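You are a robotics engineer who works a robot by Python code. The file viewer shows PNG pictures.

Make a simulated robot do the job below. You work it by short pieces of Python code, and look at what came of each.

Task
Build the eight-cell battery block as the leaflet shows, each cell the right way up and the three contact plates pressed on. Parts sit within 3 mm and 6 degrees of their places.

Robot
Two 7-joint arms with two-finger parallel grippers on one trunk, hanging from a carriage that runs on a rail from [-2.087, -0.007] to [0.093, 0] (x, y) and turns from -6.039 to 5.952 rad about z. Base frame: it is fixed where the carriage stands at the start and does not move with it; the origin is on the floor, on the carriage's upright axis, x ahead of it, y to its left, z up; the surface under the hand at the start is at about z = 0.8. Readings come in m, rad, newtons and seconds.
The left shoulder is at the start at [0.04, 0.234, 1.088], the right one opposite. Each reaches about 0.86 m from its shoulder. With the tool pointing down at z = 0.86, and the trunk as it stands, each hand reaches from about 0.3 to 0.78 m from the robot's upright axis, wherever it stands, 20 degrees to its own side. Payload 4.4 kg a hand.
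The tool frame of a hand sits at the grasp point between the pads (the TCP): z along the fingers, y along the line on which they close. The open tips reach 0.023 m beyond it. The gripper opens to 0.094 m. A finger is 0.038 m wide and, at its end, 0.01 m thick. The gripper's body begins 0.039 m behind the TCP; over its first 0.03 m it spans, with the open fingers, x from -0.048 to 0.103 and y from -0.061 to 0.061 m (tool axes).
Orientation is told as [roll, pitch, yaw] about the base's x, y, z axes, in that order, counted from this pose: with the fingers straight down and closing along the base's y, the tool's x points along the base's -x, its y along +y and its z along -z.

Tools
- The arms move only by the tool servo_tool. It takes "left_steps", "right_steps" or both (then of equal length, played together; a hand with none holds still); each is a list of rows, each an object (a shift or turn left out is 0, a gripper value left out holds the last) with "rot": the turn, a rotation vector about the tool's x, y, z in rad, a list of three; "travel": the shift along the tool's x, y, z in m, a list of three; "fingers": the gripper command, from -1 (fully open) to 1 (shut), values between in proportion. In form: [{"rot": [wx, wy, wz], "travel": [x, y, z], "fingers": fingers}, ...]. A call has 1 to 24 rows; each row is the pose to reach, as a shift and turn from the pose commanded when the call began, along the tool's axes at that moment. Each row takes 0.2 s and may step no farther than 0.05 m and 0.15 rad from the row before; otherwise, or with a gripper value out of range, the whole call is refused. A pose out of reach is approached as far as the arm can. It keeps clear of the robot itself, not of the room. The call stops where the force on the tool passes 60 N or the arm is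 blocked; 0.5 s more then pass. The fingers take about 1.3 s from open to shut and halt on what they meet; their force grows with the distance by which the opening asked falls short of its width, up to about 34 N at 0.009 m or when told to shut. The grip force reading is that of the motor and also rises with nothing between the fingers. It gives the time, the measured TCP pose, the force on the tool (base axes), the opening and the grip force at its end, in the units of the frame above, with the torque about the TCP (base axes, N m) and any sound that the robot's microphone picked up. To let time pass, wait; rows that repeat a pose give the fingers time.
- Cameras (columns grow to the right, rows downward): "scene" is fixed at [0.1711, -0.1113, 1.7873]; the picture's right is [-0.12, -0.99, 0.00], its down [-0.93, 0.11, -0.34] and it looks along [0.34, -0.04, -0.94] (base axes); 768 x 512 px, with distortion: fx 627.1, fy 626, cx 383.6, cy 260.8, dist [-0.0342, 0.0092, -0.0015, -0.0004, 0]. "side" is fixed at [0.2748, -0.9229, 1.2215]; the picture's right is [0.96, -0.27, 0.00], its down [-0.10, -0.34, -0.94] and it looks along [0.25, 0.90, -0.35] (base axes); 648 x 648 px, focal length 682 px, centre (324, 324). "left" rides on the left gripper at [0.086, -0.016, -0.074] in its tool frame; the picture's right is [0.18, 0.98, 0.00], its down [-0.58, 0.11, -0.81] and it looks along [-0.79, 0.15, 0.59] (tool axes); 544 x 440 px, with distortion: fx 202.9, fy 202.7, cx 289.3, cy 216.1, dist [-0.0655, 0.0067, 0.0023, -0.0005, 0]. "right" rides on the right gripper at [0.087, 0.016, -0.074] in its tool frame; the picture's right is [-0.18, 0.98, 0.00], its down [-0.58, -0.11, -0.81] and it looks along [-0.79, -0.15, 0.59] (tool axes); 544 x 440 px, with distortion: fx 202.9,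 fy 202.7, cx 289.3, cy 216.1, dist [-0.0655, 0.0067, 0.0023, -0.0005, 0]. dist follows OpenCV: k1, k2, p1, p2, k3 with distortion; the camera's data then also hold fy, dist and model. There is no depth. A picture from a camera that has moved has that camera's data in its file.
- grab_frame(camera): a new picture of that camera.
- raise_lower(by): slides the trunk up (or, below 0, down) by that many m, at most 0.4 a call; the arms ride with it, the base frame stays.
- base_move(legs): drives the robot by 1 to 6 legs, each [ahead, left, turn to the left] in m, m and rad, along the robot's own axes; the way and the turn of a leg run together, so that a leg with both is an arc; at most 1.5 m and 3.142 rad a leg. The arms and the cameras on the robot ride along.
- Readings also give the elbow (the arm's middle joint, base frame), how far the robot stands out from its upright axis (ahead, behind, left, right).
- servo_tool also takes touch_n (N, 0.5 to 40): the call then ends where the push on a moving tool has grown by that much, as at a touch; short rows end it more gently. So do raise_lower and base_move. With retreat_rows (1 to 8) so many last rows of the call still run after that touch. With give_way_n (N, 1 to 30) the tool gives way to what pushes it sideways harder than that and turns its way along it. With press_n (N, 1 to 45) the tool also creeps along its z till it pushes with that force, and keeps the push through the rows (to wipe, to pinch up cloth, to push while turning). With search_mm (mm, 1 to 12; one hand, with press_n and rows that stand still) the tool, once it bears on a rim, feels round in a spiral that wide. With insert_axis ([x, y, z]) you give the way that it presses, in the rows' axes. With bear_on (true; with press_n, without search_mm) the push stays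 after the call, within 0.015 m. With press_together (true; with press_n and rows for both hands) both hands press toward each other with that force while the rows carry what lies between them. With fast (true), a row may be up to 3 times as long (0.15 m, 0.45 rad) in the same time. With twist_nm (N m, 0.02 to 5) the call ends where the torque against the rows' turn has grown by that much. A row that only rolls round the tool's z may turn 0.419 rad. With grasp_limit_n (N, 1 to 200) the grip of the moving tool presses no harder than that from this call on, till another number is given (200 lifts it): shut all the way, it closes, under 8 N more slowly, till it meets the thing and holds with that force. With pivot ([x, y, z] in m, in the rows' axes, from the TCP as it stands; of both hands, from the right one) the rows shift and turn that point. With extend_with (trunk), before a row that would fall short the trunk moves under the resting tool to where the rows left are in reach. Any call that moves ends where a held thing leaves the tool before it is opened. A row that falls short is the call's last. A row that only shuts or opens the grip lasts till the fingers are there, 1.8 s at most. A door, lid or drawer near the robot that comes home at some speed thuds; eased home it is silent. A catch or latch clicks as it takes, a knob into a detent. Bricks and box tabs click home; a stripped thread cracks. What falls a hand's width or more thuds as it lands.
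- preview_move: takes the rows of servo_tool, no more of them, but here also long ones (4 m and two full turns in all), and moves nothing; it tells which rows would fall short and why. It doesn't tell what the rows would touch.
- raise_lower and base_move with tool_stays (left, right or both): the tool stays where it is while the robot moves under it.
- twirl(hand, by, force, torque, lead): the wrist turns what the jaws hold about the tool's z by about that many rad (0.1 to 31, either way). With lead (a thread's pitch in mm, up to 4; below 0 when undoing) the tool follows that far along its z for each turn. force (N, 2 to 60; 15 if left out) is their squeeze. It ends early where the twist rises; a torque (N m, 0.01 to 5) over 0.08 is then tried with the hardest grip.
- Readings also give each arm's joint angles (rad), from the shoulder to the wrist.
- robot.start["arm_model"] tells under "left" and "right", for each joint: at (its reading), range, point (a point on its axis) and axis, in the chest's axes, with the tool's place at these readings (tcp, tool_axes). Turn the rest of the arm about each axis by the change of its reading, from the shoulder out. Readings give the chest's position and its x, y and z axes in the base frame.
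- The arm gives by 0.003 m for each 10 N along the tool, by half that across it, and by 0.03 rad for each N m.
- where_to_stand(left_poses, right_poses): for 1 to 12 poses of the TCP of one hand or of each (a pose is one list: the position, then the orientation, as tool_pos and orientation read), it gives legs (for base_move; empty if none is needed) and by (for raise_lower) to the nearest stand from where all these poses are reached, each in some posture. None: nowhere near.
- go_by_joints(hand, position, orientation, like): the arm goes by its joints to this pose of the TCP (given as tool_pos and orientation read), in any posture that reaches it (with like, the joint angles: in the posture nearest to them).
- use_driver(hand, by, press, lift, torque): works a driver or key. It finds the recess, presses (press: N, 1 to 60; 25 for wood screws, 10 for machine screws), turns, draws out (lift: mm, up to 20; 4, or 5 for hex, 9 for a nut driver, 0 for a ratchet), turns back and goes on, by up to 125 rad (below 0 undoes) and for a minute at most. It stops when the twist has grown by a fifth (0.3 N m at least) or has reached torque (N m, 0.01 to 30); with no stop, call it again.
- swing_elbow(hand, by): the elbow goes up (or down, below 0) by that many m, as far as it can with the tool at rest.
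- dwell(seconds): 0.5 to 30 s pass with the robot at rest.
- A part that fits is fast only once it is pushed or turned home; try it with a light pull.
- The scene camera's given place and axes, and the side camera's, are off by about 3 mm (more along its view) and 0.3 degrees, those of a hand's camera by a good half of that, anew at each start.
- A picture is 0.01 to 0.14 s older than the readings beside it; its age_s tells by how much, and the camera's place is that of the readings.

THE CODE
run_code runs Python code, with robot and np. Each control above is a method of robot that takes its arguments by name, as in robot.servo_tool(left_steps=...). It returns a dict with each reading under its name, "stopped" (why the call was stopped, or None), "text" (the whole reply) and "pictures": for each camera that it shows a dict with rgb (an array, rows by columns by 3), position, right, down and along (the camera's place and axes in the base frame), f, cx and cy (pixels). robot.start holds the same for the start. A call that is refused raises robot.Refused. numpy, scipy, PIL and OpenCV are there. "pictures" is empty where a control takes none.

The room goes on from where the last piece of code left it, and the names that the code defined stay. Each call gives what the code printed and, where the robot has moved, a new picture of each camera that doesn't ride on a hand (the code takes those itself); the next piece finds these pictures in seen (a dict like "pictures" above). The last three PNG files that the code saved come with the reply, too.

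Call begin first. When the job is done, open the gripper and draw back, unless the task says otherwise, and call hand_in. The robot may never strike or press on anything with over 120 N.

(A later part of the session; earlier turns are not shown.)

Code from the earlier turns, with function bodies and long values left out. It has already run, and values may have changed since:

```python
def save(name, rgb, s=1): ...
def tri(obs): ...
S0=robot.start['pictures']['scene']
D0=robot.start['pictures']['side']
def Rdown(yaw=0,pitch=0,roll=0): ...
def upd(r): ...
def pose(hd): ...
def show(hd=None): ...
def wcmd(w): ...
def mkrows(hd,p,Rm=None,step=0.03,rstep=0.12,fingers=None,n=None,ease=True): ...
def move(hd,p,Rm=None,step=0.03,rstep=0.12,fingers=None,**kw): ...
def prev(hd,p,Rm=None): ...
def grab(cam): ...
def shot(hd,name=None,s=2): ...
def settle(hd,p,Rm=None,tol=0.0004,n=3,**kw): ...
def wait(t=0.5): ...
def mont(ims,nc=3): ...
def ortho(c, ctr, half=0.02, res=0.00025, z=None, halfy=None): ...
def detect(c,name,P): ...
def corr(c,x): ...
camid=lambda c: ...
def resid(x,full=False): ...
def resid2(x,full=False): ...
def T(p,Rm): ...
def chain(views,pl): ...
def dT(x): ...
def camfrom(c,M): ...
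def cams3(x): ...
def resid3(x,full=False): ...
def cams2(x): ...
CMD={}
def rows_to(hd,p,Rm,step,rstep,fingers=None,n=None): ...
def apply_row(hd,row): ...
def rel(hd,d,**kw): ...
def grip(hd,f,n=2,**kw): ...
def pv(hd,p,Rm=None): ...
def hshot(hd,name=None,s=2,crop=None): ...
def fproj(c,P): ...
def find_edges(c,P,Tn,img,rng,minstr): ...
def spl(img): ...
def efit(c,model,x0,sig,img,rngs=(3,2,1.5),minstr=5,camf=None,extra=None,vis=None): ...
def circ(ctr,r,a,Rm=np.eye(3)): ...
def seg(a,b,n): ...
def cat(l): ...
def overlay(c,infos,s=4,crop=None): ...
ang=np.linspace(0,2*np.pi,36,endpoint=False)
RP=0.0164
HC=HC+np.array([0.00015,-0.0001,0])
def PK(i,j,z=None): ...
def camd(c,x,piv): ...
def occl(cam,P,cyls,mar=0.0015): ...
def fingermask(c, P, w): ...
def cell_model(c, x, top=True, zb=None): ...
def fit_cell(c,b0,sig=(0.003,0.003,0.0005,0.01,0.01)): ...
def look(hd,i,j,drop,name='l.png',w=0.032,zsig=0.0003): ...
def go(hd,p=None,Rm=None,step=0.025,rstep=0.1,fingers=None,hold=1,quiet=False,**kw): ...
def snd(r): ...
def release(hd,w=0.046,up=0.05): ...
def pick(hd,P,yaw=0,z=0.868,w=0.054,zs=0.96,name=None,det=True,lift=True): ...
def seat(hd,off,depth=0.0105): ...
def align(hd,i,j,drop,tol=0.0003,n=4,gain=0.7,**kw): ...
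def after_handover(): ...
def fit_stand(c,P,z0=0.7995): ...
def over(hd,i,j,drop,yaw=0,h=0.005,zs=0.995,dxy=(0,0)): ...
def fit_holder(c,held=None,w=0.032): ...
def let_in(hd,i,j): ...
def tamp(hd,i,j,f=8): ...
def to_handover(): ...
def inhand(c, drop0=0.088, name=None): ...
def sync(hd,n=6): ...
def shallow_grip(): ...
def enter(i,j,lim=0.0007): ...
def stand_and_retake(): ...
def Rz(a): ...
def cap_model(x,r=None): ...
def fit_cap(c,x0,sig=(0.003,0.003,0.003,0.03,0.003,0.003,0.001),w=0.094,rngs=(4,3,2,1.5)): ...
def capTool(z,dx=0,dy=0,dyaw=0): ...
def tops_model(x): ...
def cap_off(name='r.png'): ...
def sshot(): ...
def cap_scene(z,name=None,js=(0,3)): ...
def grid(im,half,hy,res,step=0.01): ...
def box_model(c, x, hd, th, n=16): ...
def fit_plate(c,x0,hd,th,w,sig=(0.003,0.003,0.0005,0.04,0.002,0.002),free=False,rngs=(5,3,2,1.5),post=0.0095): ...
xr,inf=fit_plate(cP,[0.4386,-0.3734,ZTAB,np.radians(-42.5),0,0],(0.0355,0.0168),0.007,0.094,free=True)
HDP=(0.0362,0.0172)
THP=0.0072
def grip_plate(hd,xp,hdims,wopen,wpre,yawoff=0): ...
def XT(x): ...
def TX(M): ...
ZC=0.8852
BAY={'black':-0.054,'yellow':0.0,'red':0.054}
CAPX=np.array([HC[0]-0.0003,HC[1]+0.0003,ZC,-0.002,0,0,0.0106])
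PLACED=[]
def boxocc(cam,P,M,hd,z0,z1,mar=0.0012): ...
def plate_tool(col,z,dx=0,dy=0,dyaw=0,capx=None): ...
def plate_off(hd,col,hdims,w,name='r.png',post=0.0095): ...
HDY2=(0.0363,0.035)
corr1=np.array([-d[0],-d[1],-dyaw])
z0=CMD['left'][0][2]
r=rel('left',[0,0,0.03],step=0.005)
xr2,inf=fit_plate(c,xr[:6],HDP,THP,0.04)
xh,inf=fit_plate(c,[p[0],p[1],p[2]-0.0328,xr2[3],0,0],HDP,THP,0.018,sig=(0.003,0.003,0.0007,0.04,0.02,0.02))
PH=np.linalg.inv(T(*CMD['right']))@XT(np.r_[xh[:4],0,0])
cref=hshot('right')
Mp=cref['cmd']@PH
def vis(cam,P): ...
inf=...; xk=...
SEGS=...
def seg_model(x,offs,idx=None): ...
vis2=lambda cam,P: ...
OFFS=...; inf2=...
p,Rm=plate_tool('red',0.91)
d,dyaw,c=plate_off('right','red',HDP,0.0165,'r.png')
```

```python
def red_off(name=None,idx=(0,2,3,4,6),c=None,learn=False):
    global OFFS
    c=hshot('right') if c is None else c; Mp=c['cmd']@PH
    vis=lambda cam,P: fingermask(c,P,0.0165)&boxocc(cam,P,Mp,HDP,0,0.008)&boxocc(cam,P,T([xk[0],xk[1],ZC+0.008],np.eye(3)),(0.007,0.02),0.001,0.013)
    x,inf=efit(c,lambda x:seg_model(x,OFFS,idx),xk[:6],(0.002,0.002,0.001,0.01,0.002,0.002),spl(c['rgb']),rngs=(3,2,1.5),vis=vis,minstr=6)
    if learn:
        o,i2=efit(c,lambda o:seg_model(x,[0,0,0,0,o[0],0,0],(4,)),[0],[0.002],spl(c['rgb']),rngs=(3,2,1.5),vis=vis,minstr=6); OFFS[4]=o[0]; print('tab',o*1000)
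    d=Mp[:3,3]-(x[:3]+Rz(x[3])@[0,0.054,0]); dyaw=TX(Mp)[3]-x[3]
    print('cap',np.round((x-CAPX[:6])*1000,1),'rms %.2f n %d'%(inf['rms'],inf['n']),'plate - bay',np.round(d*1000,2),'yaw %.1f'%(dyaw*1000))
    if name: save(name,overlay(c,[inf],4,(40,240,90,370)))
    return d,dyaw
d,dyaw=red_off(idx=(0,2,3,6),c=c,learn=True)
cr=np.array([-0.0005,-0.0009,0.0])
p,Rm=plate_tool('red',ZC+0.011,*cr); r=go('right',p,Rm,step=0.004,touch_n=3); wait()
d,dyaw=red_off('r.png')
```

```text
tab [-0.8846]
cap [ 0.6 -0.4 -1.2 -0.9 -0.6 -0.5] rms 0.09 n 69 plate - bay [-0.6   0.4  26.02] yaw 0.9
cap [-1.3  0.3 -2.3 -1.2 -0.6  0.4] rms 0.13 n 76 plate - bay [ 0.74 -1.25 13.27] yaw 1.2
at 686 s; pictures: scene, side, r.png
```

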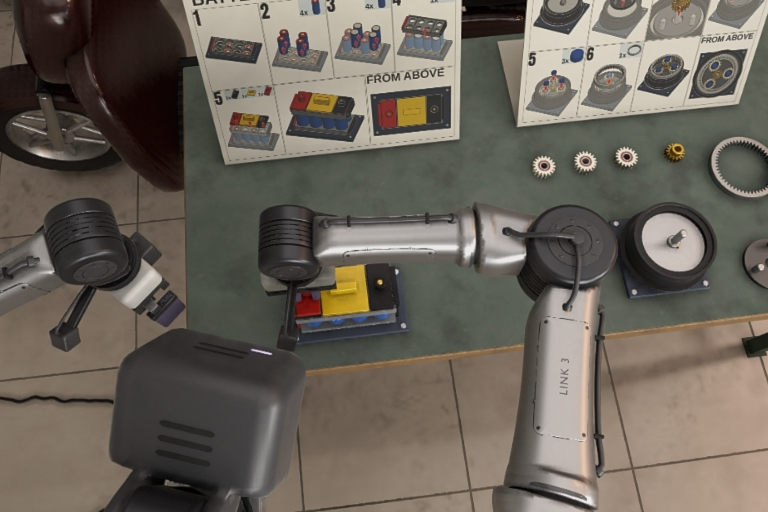

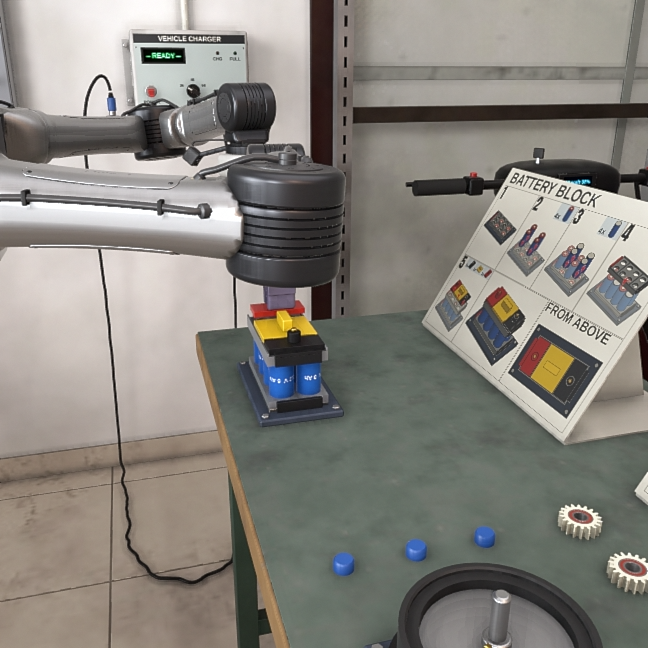

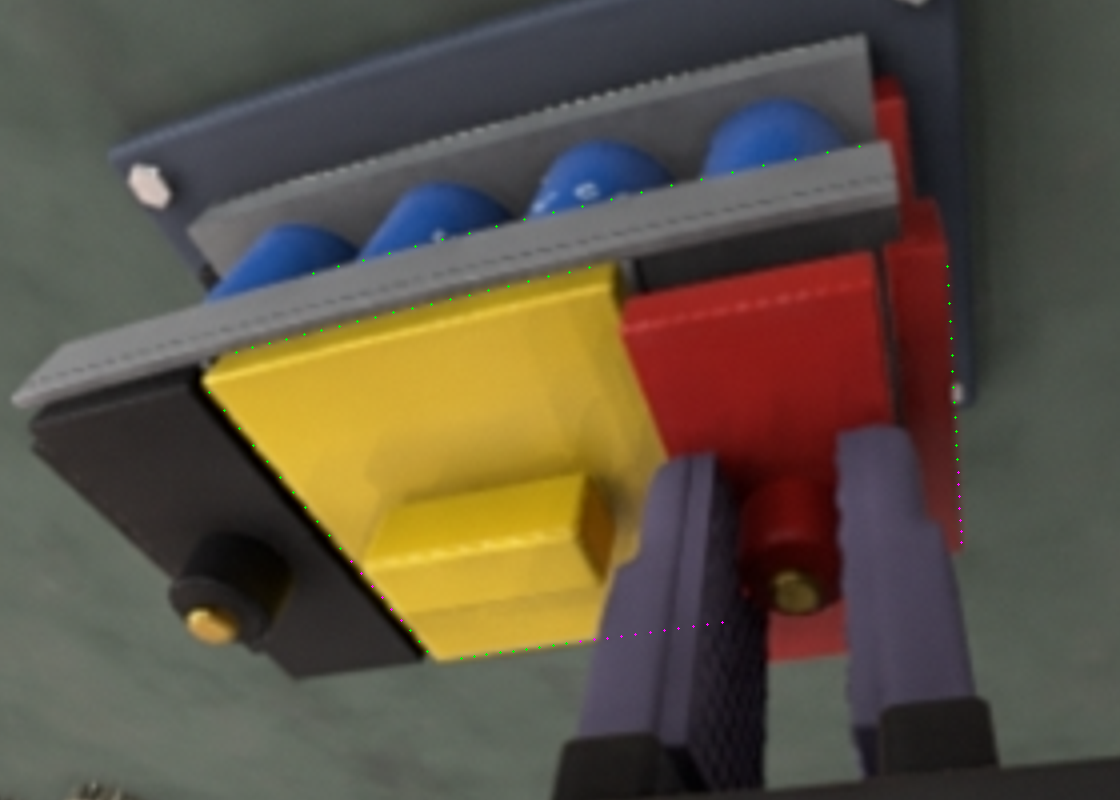

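```python
r=rel('right',[-0.0004,0.0008,-0.006],step=0.002,touch_n=3); wait()
d,dyaw=red_off('r.png'); show('right')
save('a.png',grab('side')['rgb'][280:380,230:350],8)
```

```text
cap [ 0.   0.7 -0.2 -0.3 -0.8 -1. ] rms 0.12 n 75 plate - bay [-0.95 -0.78  5.2 ] yaw 0.3
right p [ 0.4537 -0.0287  0.9234] o [ 0.06 -0.17 -0.46] F [-0.4, -0.7, -0.5] T [-0.03, -0.01, -0.01] w 0.0166 gf 34.6 q [ 1.49  0.4  -1.58  1.88  1.49 -1.56  1.49] el [ 0.396 -0.351  1.091] stop None t 688.2
at 688 s; pictures: scene, side, r.png, a.png
```

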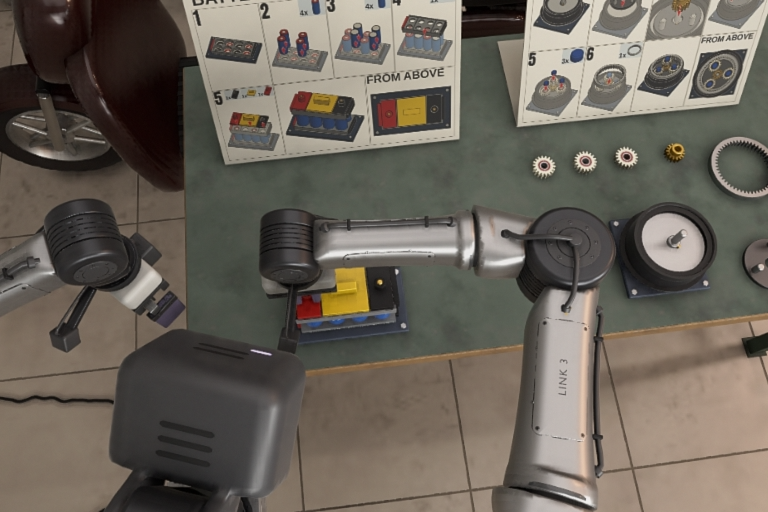

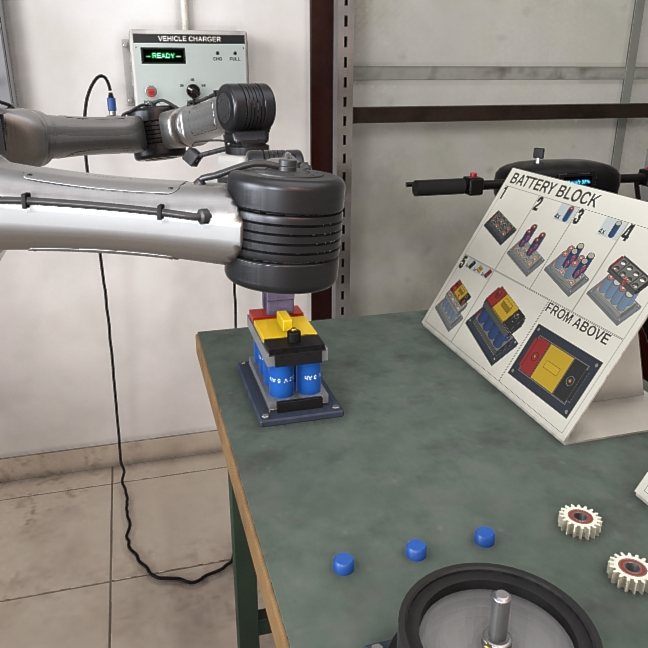

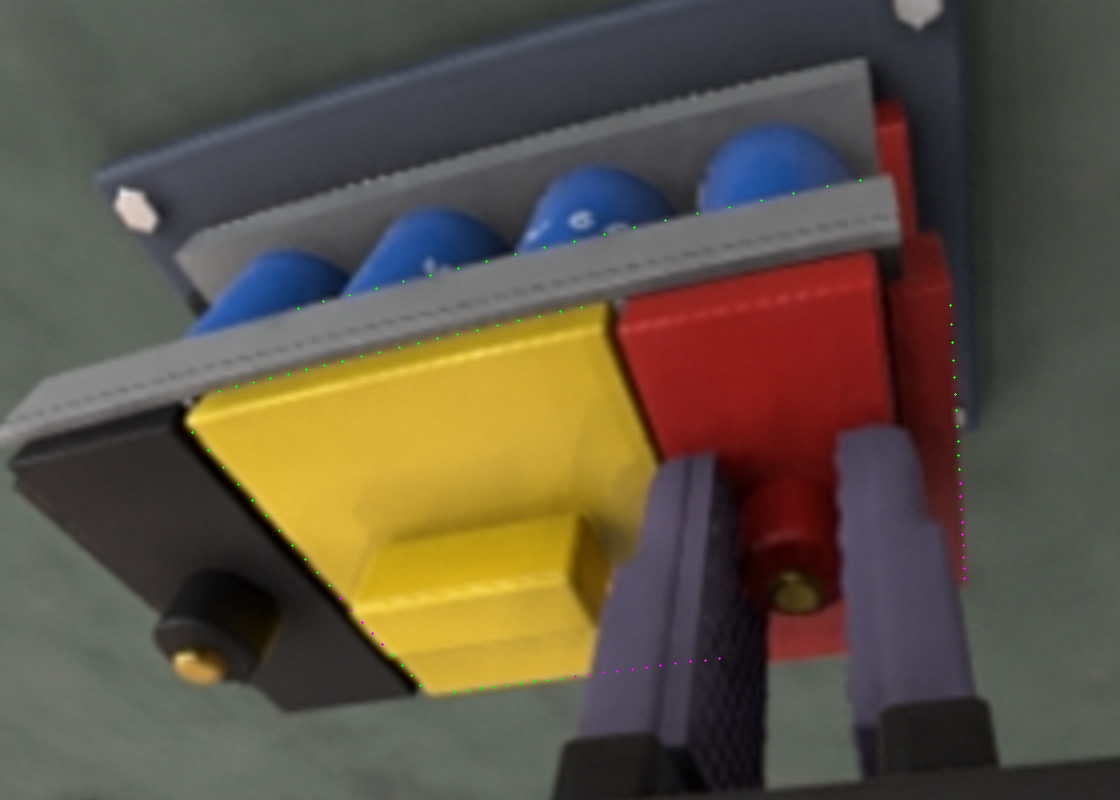

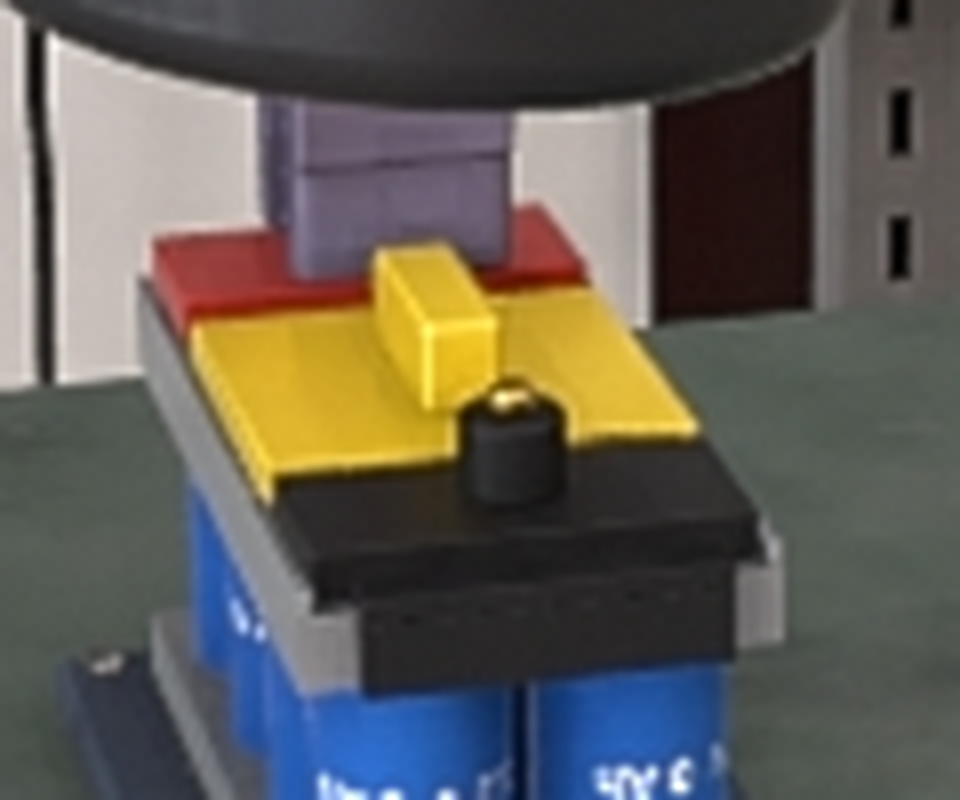

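```python
rel('right',[0.0007,0.0005,0.0008]); wait()
d,dyaw=red_off(None)
if np.linalg.norm(d[:2])<0.0008:
    z0=CMD['right'][0][2]
    r=rel('right',[0,0,-0.010],step=0.0007,touch_n=4); show('right'); snd(r); print('down',(z0-CMD['right'][0][2])*1000)
d,dyaw=red_off('r.png')
```

```text
cap [-0.4  0.3 -0.3 -0.4 -0.9 -0.5] rms 0.13 n 77 plate - bay [0.16 0.15 6.09] yaw 0.4
STOPPED: stopped in row 11 (right hand): the force on the tool changed by as much as was asked; the
right p [ 0.455  -0.0275  0.9195] o [-0.06 -0.06 -0.46] F [-1.1, -0.3, 0.3] T [-0.01, 0.03, -0.02] w 0.0166 gf 34.1 q [ 1.49  0.4  -1.58  1.88  1.48 -1.56  1.49] el [ 0.394 -0.349  1.089] stop stopped in row 11 (right hand): the force on the tool changed by as much as was asked; the commanded pose now lies on the row's line, as far along as the tool got t 691.8
SOUND heard: snap
down 3.7300077098632034
cap [ 0.   0.4  0.4 -1.6 -1.1 -1.1] rms 0.15 n 78 plate - bay [-0.3  -0.02  1.67] yaw 1.6
at 692 s; pictures: scene, side, r.png
```

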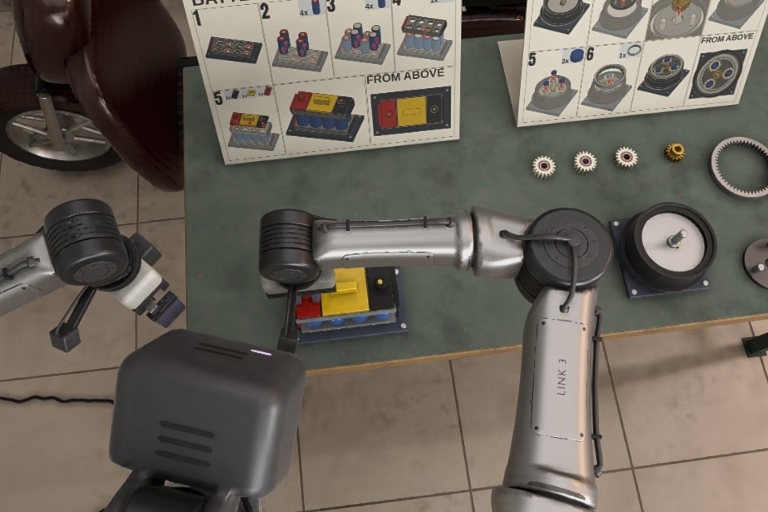

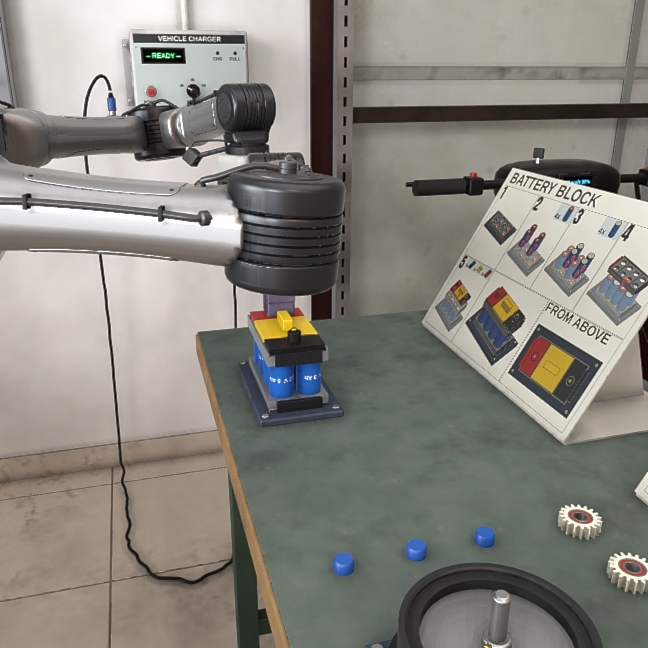

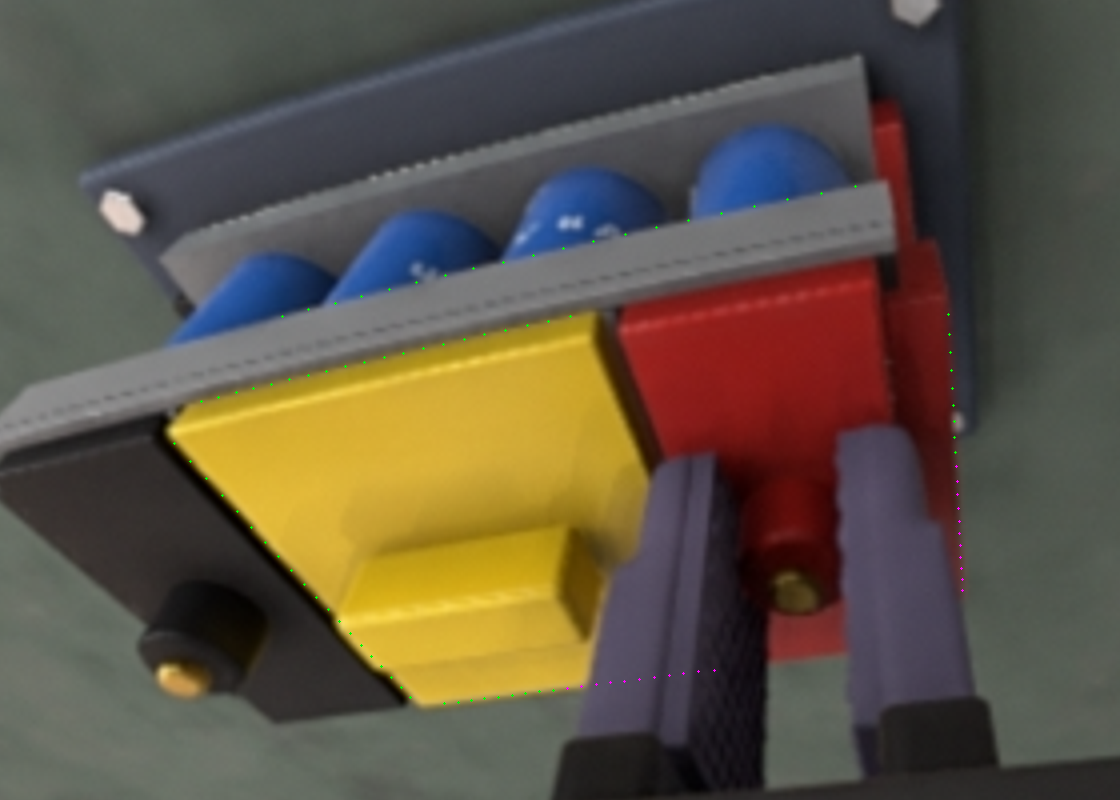

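```python
z0=CMD['right'][0][2]
r=rel('right',[0,0,-0.010],step=0.001,touch_n=20); show('right'); snd(r); print('down',(z0-CMD['right'][0][2])*1000)
r=grip('right',wcmd(0.025),2); snd(r); r=rel('right',[0,0,0.03],step=0.005); snd(r); grip('right',-1,2)
go('right',[0.45,-0.10,0.965],Rdown(0)); wait(); f1=hshot('right')
go('right',[0.45,-0.13,0.975],Rdown(90)); wait(); f2=hshot('right')
save('r.png',np.hstack([f1['rgb'][0:260,110:470],f2['rgb'][0:260,180:380]]),2.8)
go('right',[0.45,-0.25,1.01],Rdown(45)); go('right',[0.44,-0.38,1.03],Rdown(0)); wait(1.0)
save('a.png',grab('side')['rgb'][290:435,225:365],7)
save('b.png',grab('scene')['rgb'][245:355,275:425],7)
```

```text
STOPPED: stopped in row 11 (right hand): the force on the tool changed by as much as was asked; the
right p [ 0.4545 -0.0274  0.9194] o [ 0.06 -0.17 -0.46] F [-0.2, -1.9, 0.0] T [0.02, 0.02, 0.03] w 0.0166 gf 33.9 q [ 1.48  0.4  -1.58  1.88  1.48 -1.56  1.49] el [ 0.395 -0.354  1.087] stop stopped in row 11 (right hand): the force on the tool changed by as much as was asked; the commanded pose now lies on the row's line, as far along as the tool got t 694.6
down 0.09999999999998899
at 710 s; pictures: scene, side, r.png, a.png, b.png
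```

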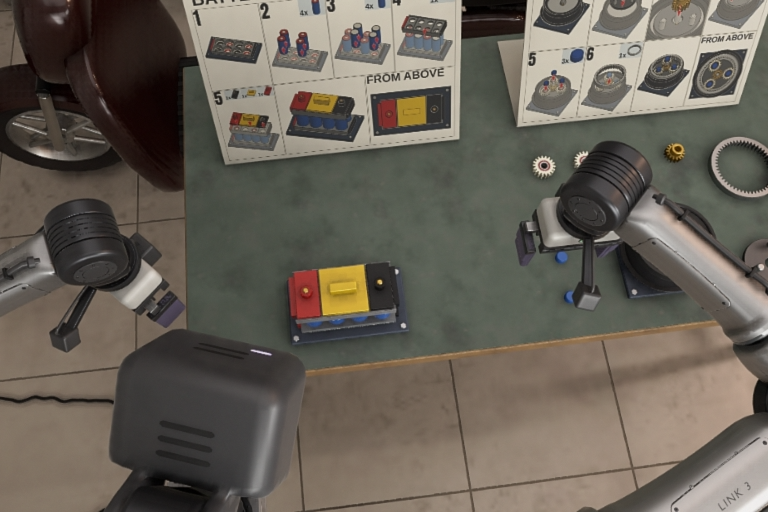

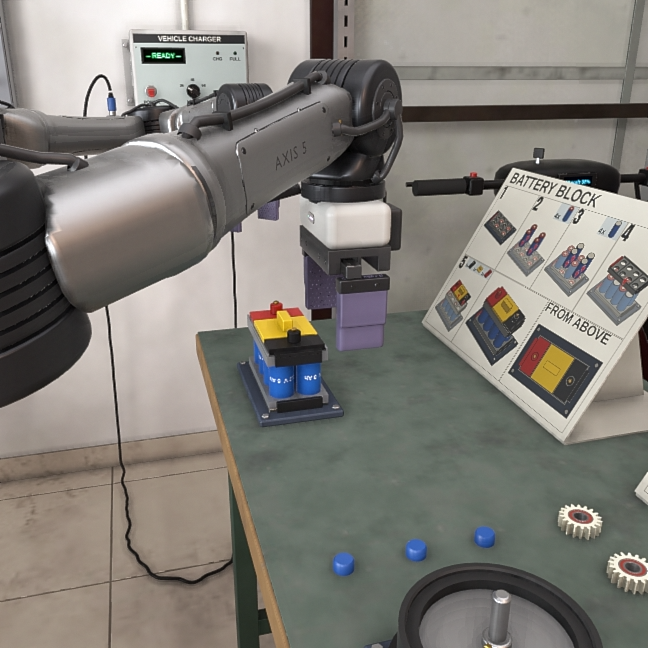

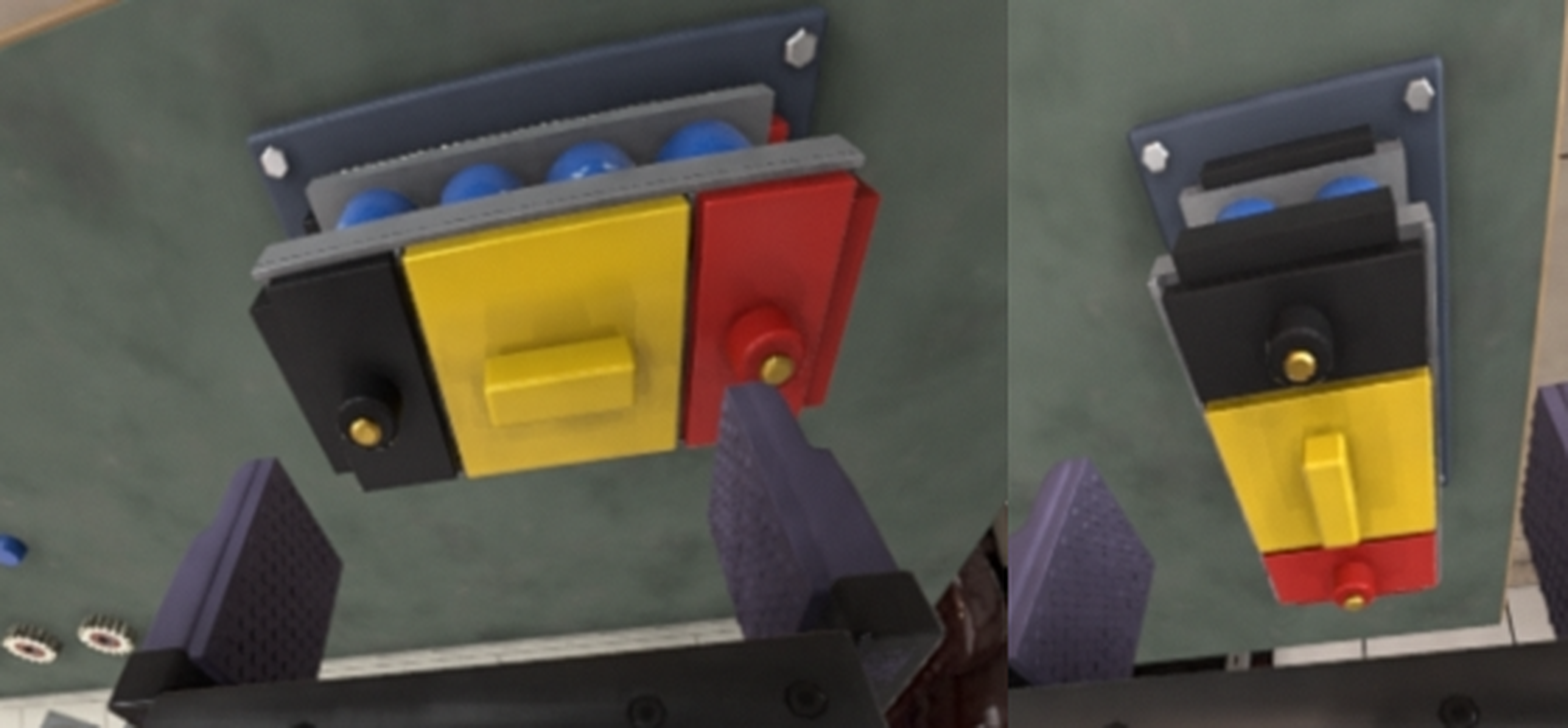

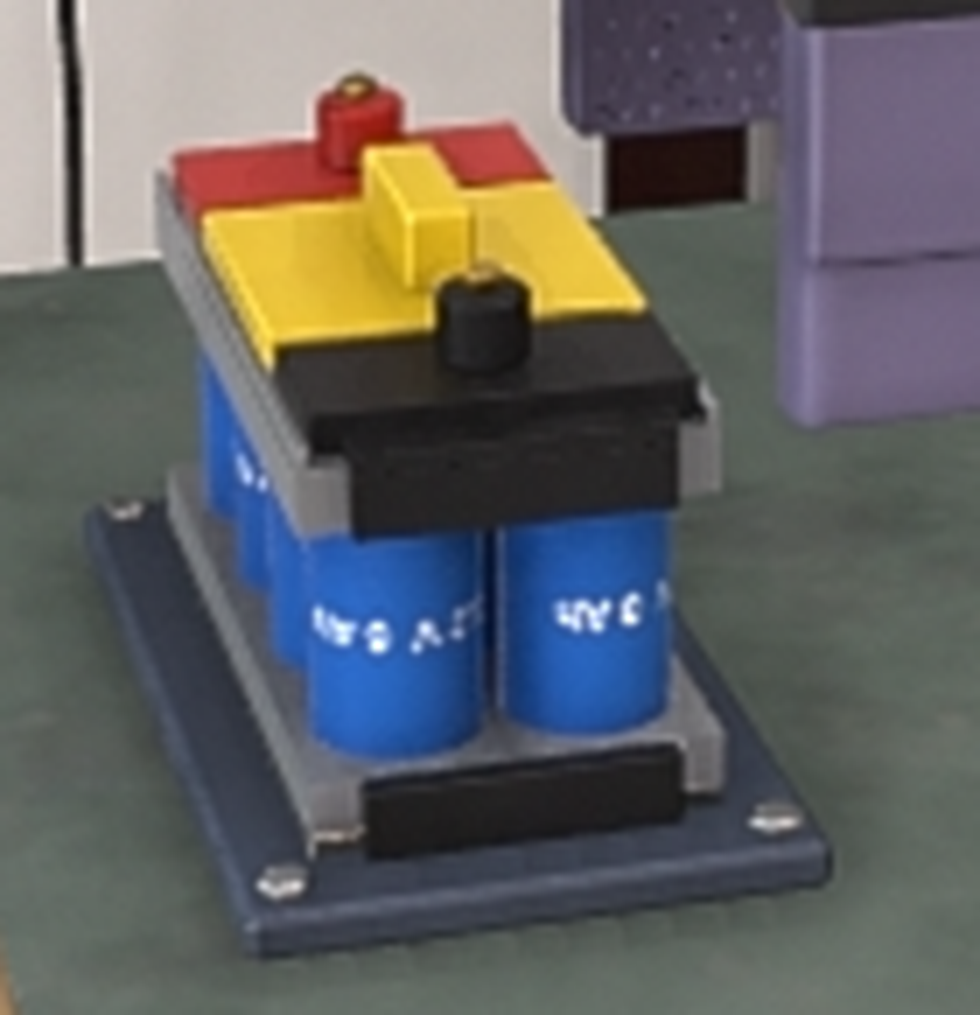

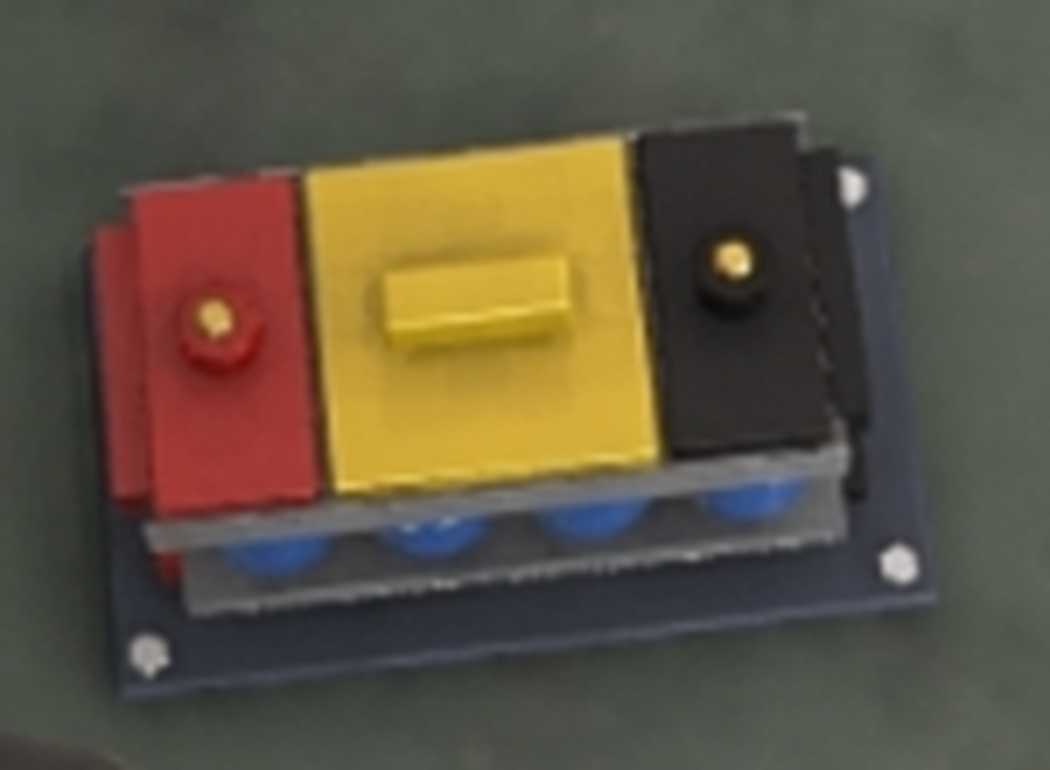

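```python
s=sshot()
def blob(c,P,r=5):
    uv=fproj(c,np.array(P)); u,v=np.round(uv).astype(int); f=c['rgb'][v-r:v+r+1,u-r:u+r+1].astype(float)
    g=np.clip(f[...,1]-0.55*f[...,1].max(),0,None); yy,xx=np.mgrid[-r:r+1,-r:r+1]
    return np.array([u+(g*xx).sum()/g.sum(),v+(g*yy).sum()/g.sum()])
for k in('red','black'):
    P=[HC[0],HC[1]+BAY[k],0.910]
    p,res=tri([(s,blob(s,P,4)),(f1,blob(f1,P,9))]); print(k,'post - place',np.round((p-P)*1000,1),res)
def ym(x): 
    Rm=Rz(x[2]); C=np.array([HC[0]+x[0],HC[1]+x[1],0.8935]); a,b=0.0363,0.035
    return cat([seg(C+Rm@p,C+Rm@q,16) for p,q in(([a,-.03,0],[a,.03,0]),([-.03,b,0],[.03,b,0]),([-.03,-b,0],[.03,-b,0]))])
x,inf=efit(s,ym,np.zeros(3),[0.002,0.002,0.03],spl(s['rgb']),rngs=(2,1.5)); print('yellow off mm',x[:2]*1000,'deg',np.degrees(x[2]))
show()
save('a.png',np.vstack([S0['rgb'][100:380,170:768],s['rgb'][100:380,170:768]]),1.8)
```

```text
red post - place [ 1.7  1.3 -7.2] [array([ 0., -0.]), array([ 0.1, -0.1])]
black post - place [-1.8 -1.7  0. ] [array([0.8, 0.7]), array([1.7, 1.2])]
yellow off mm [-0.6906 -0.1223] deg 0.011173346480089625
left p [0.4536 0.1787 1.0005] o [  0.06   0.   -45.72] F [-0.2, 0.3, -0.8] T [0.0, 0.02, -0.01] w 0.094 gf 0.0 q [ 1.48  0.78 -1.32  2.05  1.6  -1.76  0.47] el [0.329 0.476 1.101] stop None t 709.8
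right p [ 0.4406 -0.3798  1.0309] o [0.23 0.06 0.  ] F [-0.7, -0.1, 0.1] T [0.03, 0.0, -0.02] w 0.0939 gf 0.2 q [ 1.56  1.24 -1.35  2.    1.66 -1.76  0.77] el [ 0.188 -0.578  1.127] stop None t 709.8
at 710 s; pictures: a.png
```

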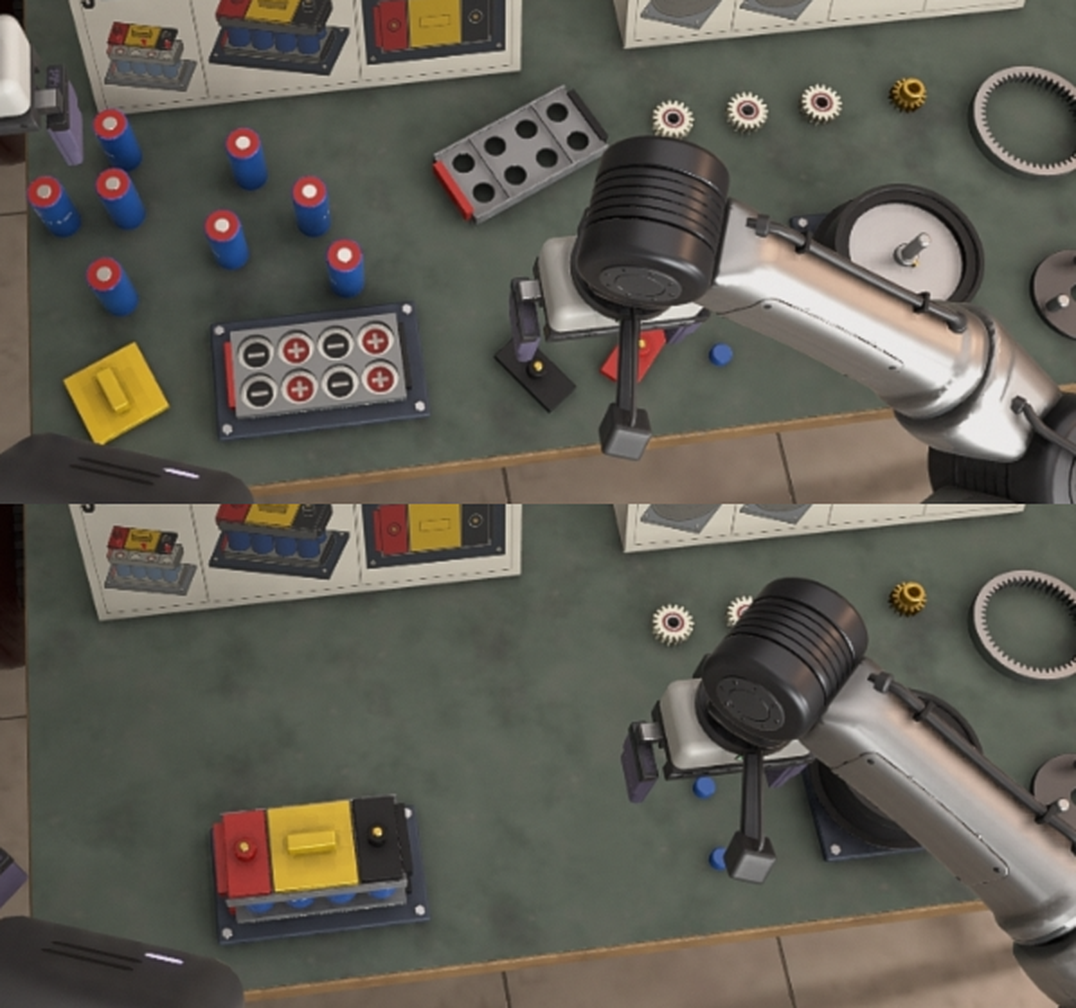

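```python
sd2=dict(D0); sd2['rgb']=grab('side')['rgb']
# side camera's small mount error, from the holder's rims in the start picture
PTs=cat([circ(PK(i,j),RP,ang) for i in(0,1) for j in range(4)])
xs_,inf=efit(D0,lambda x:PTs,np.zeros(6),[0.003,0.001,0.003,1e-4,1e-4,1e-4],spl(D0['rgb']),rngs=(2,1.5,1),camf=lambda x:camd(D0,x,HC)); print(xs_*1000,inf['rms'])
sd2=camd(sd2,xs_,HC)
infs=[]
for k,hb in(('red',0.0172),('yellow',0.035),('black',0.0172)):
    C0=np.array([HC[0],HC[1]+BAY[k],0.8932])
    def em(x,sel):
        Rm=Rz(x[2]); C=C0+[x[0],x[1],x[3]]; a,b=0.0362,hb
        E=[([a,-b+.003,0],[a,b-.003,0]),([-.03,b,0],[.03,b,0]),([-.03,-b,0],[.03,-b,0])]
        return cat([seg(C+Rm@E[i][0],C+Rm@E[i][1],12) for i in sel])
    x,inf=efit(s,lambda x:em(x,(0,1,2)),np.zeros(4),[0.002,0.002,0.03,1e-5],spl(s['rgb']),rngs=(1.5,1.2))
    x2,inf2=efit(sd2,lambda x:em(x,(0,1)),x,[1e-5,1e-5,1e-4,0.003],spl(sd2['rgb']),rngs=(2,1.5)); infs.append(inf2)
    print(k,'dx dy mm',np.round(x[:2]*1000,1),'yaw deg %.2f'%np.degrees(x[2]),'dz mm %.1f'%(x2[3]*1000))
save('a.png',overlay(sd2,infs,8,(290,380,235,345)))
```

```text
[-1.1086 -1.4081 -0.1807  0.0039 -0.0085 -0.0067] 0.2096771047328367
red dx dy mm [0.6 0.2] yaw deg -0.25 dz mm 0.4
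yellow dx dy mm [-0.5 -0.1] yaw deg -0.02 dz mm 0.3
black dx dy mm [-1.1  0.9] yaw deg -1.32 dz mm 0.2
at 710 s; pictures: a.png
```

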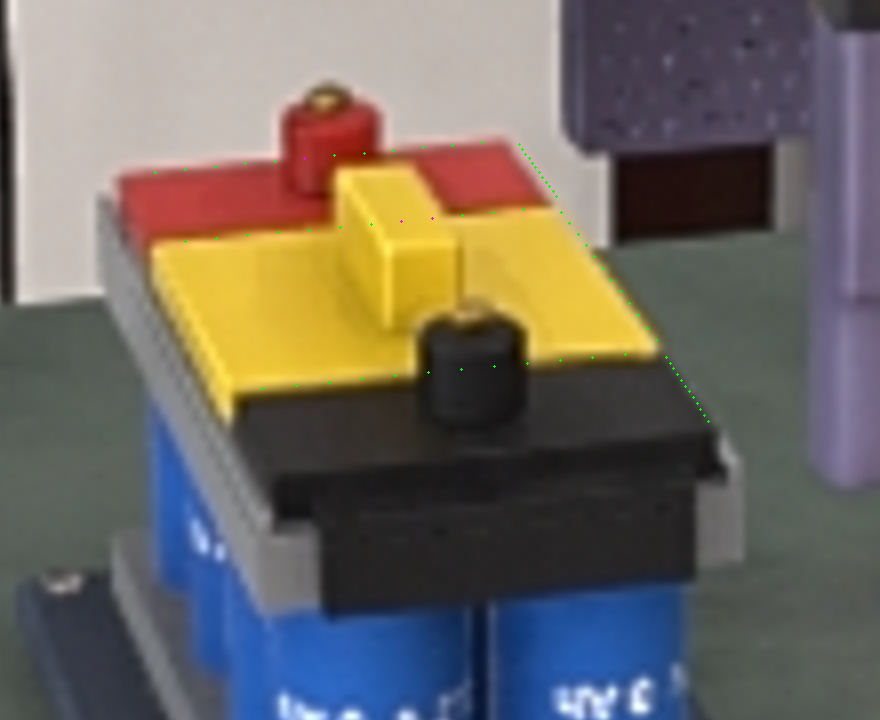

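Request:
hand_in()

```text
Handed in.
```

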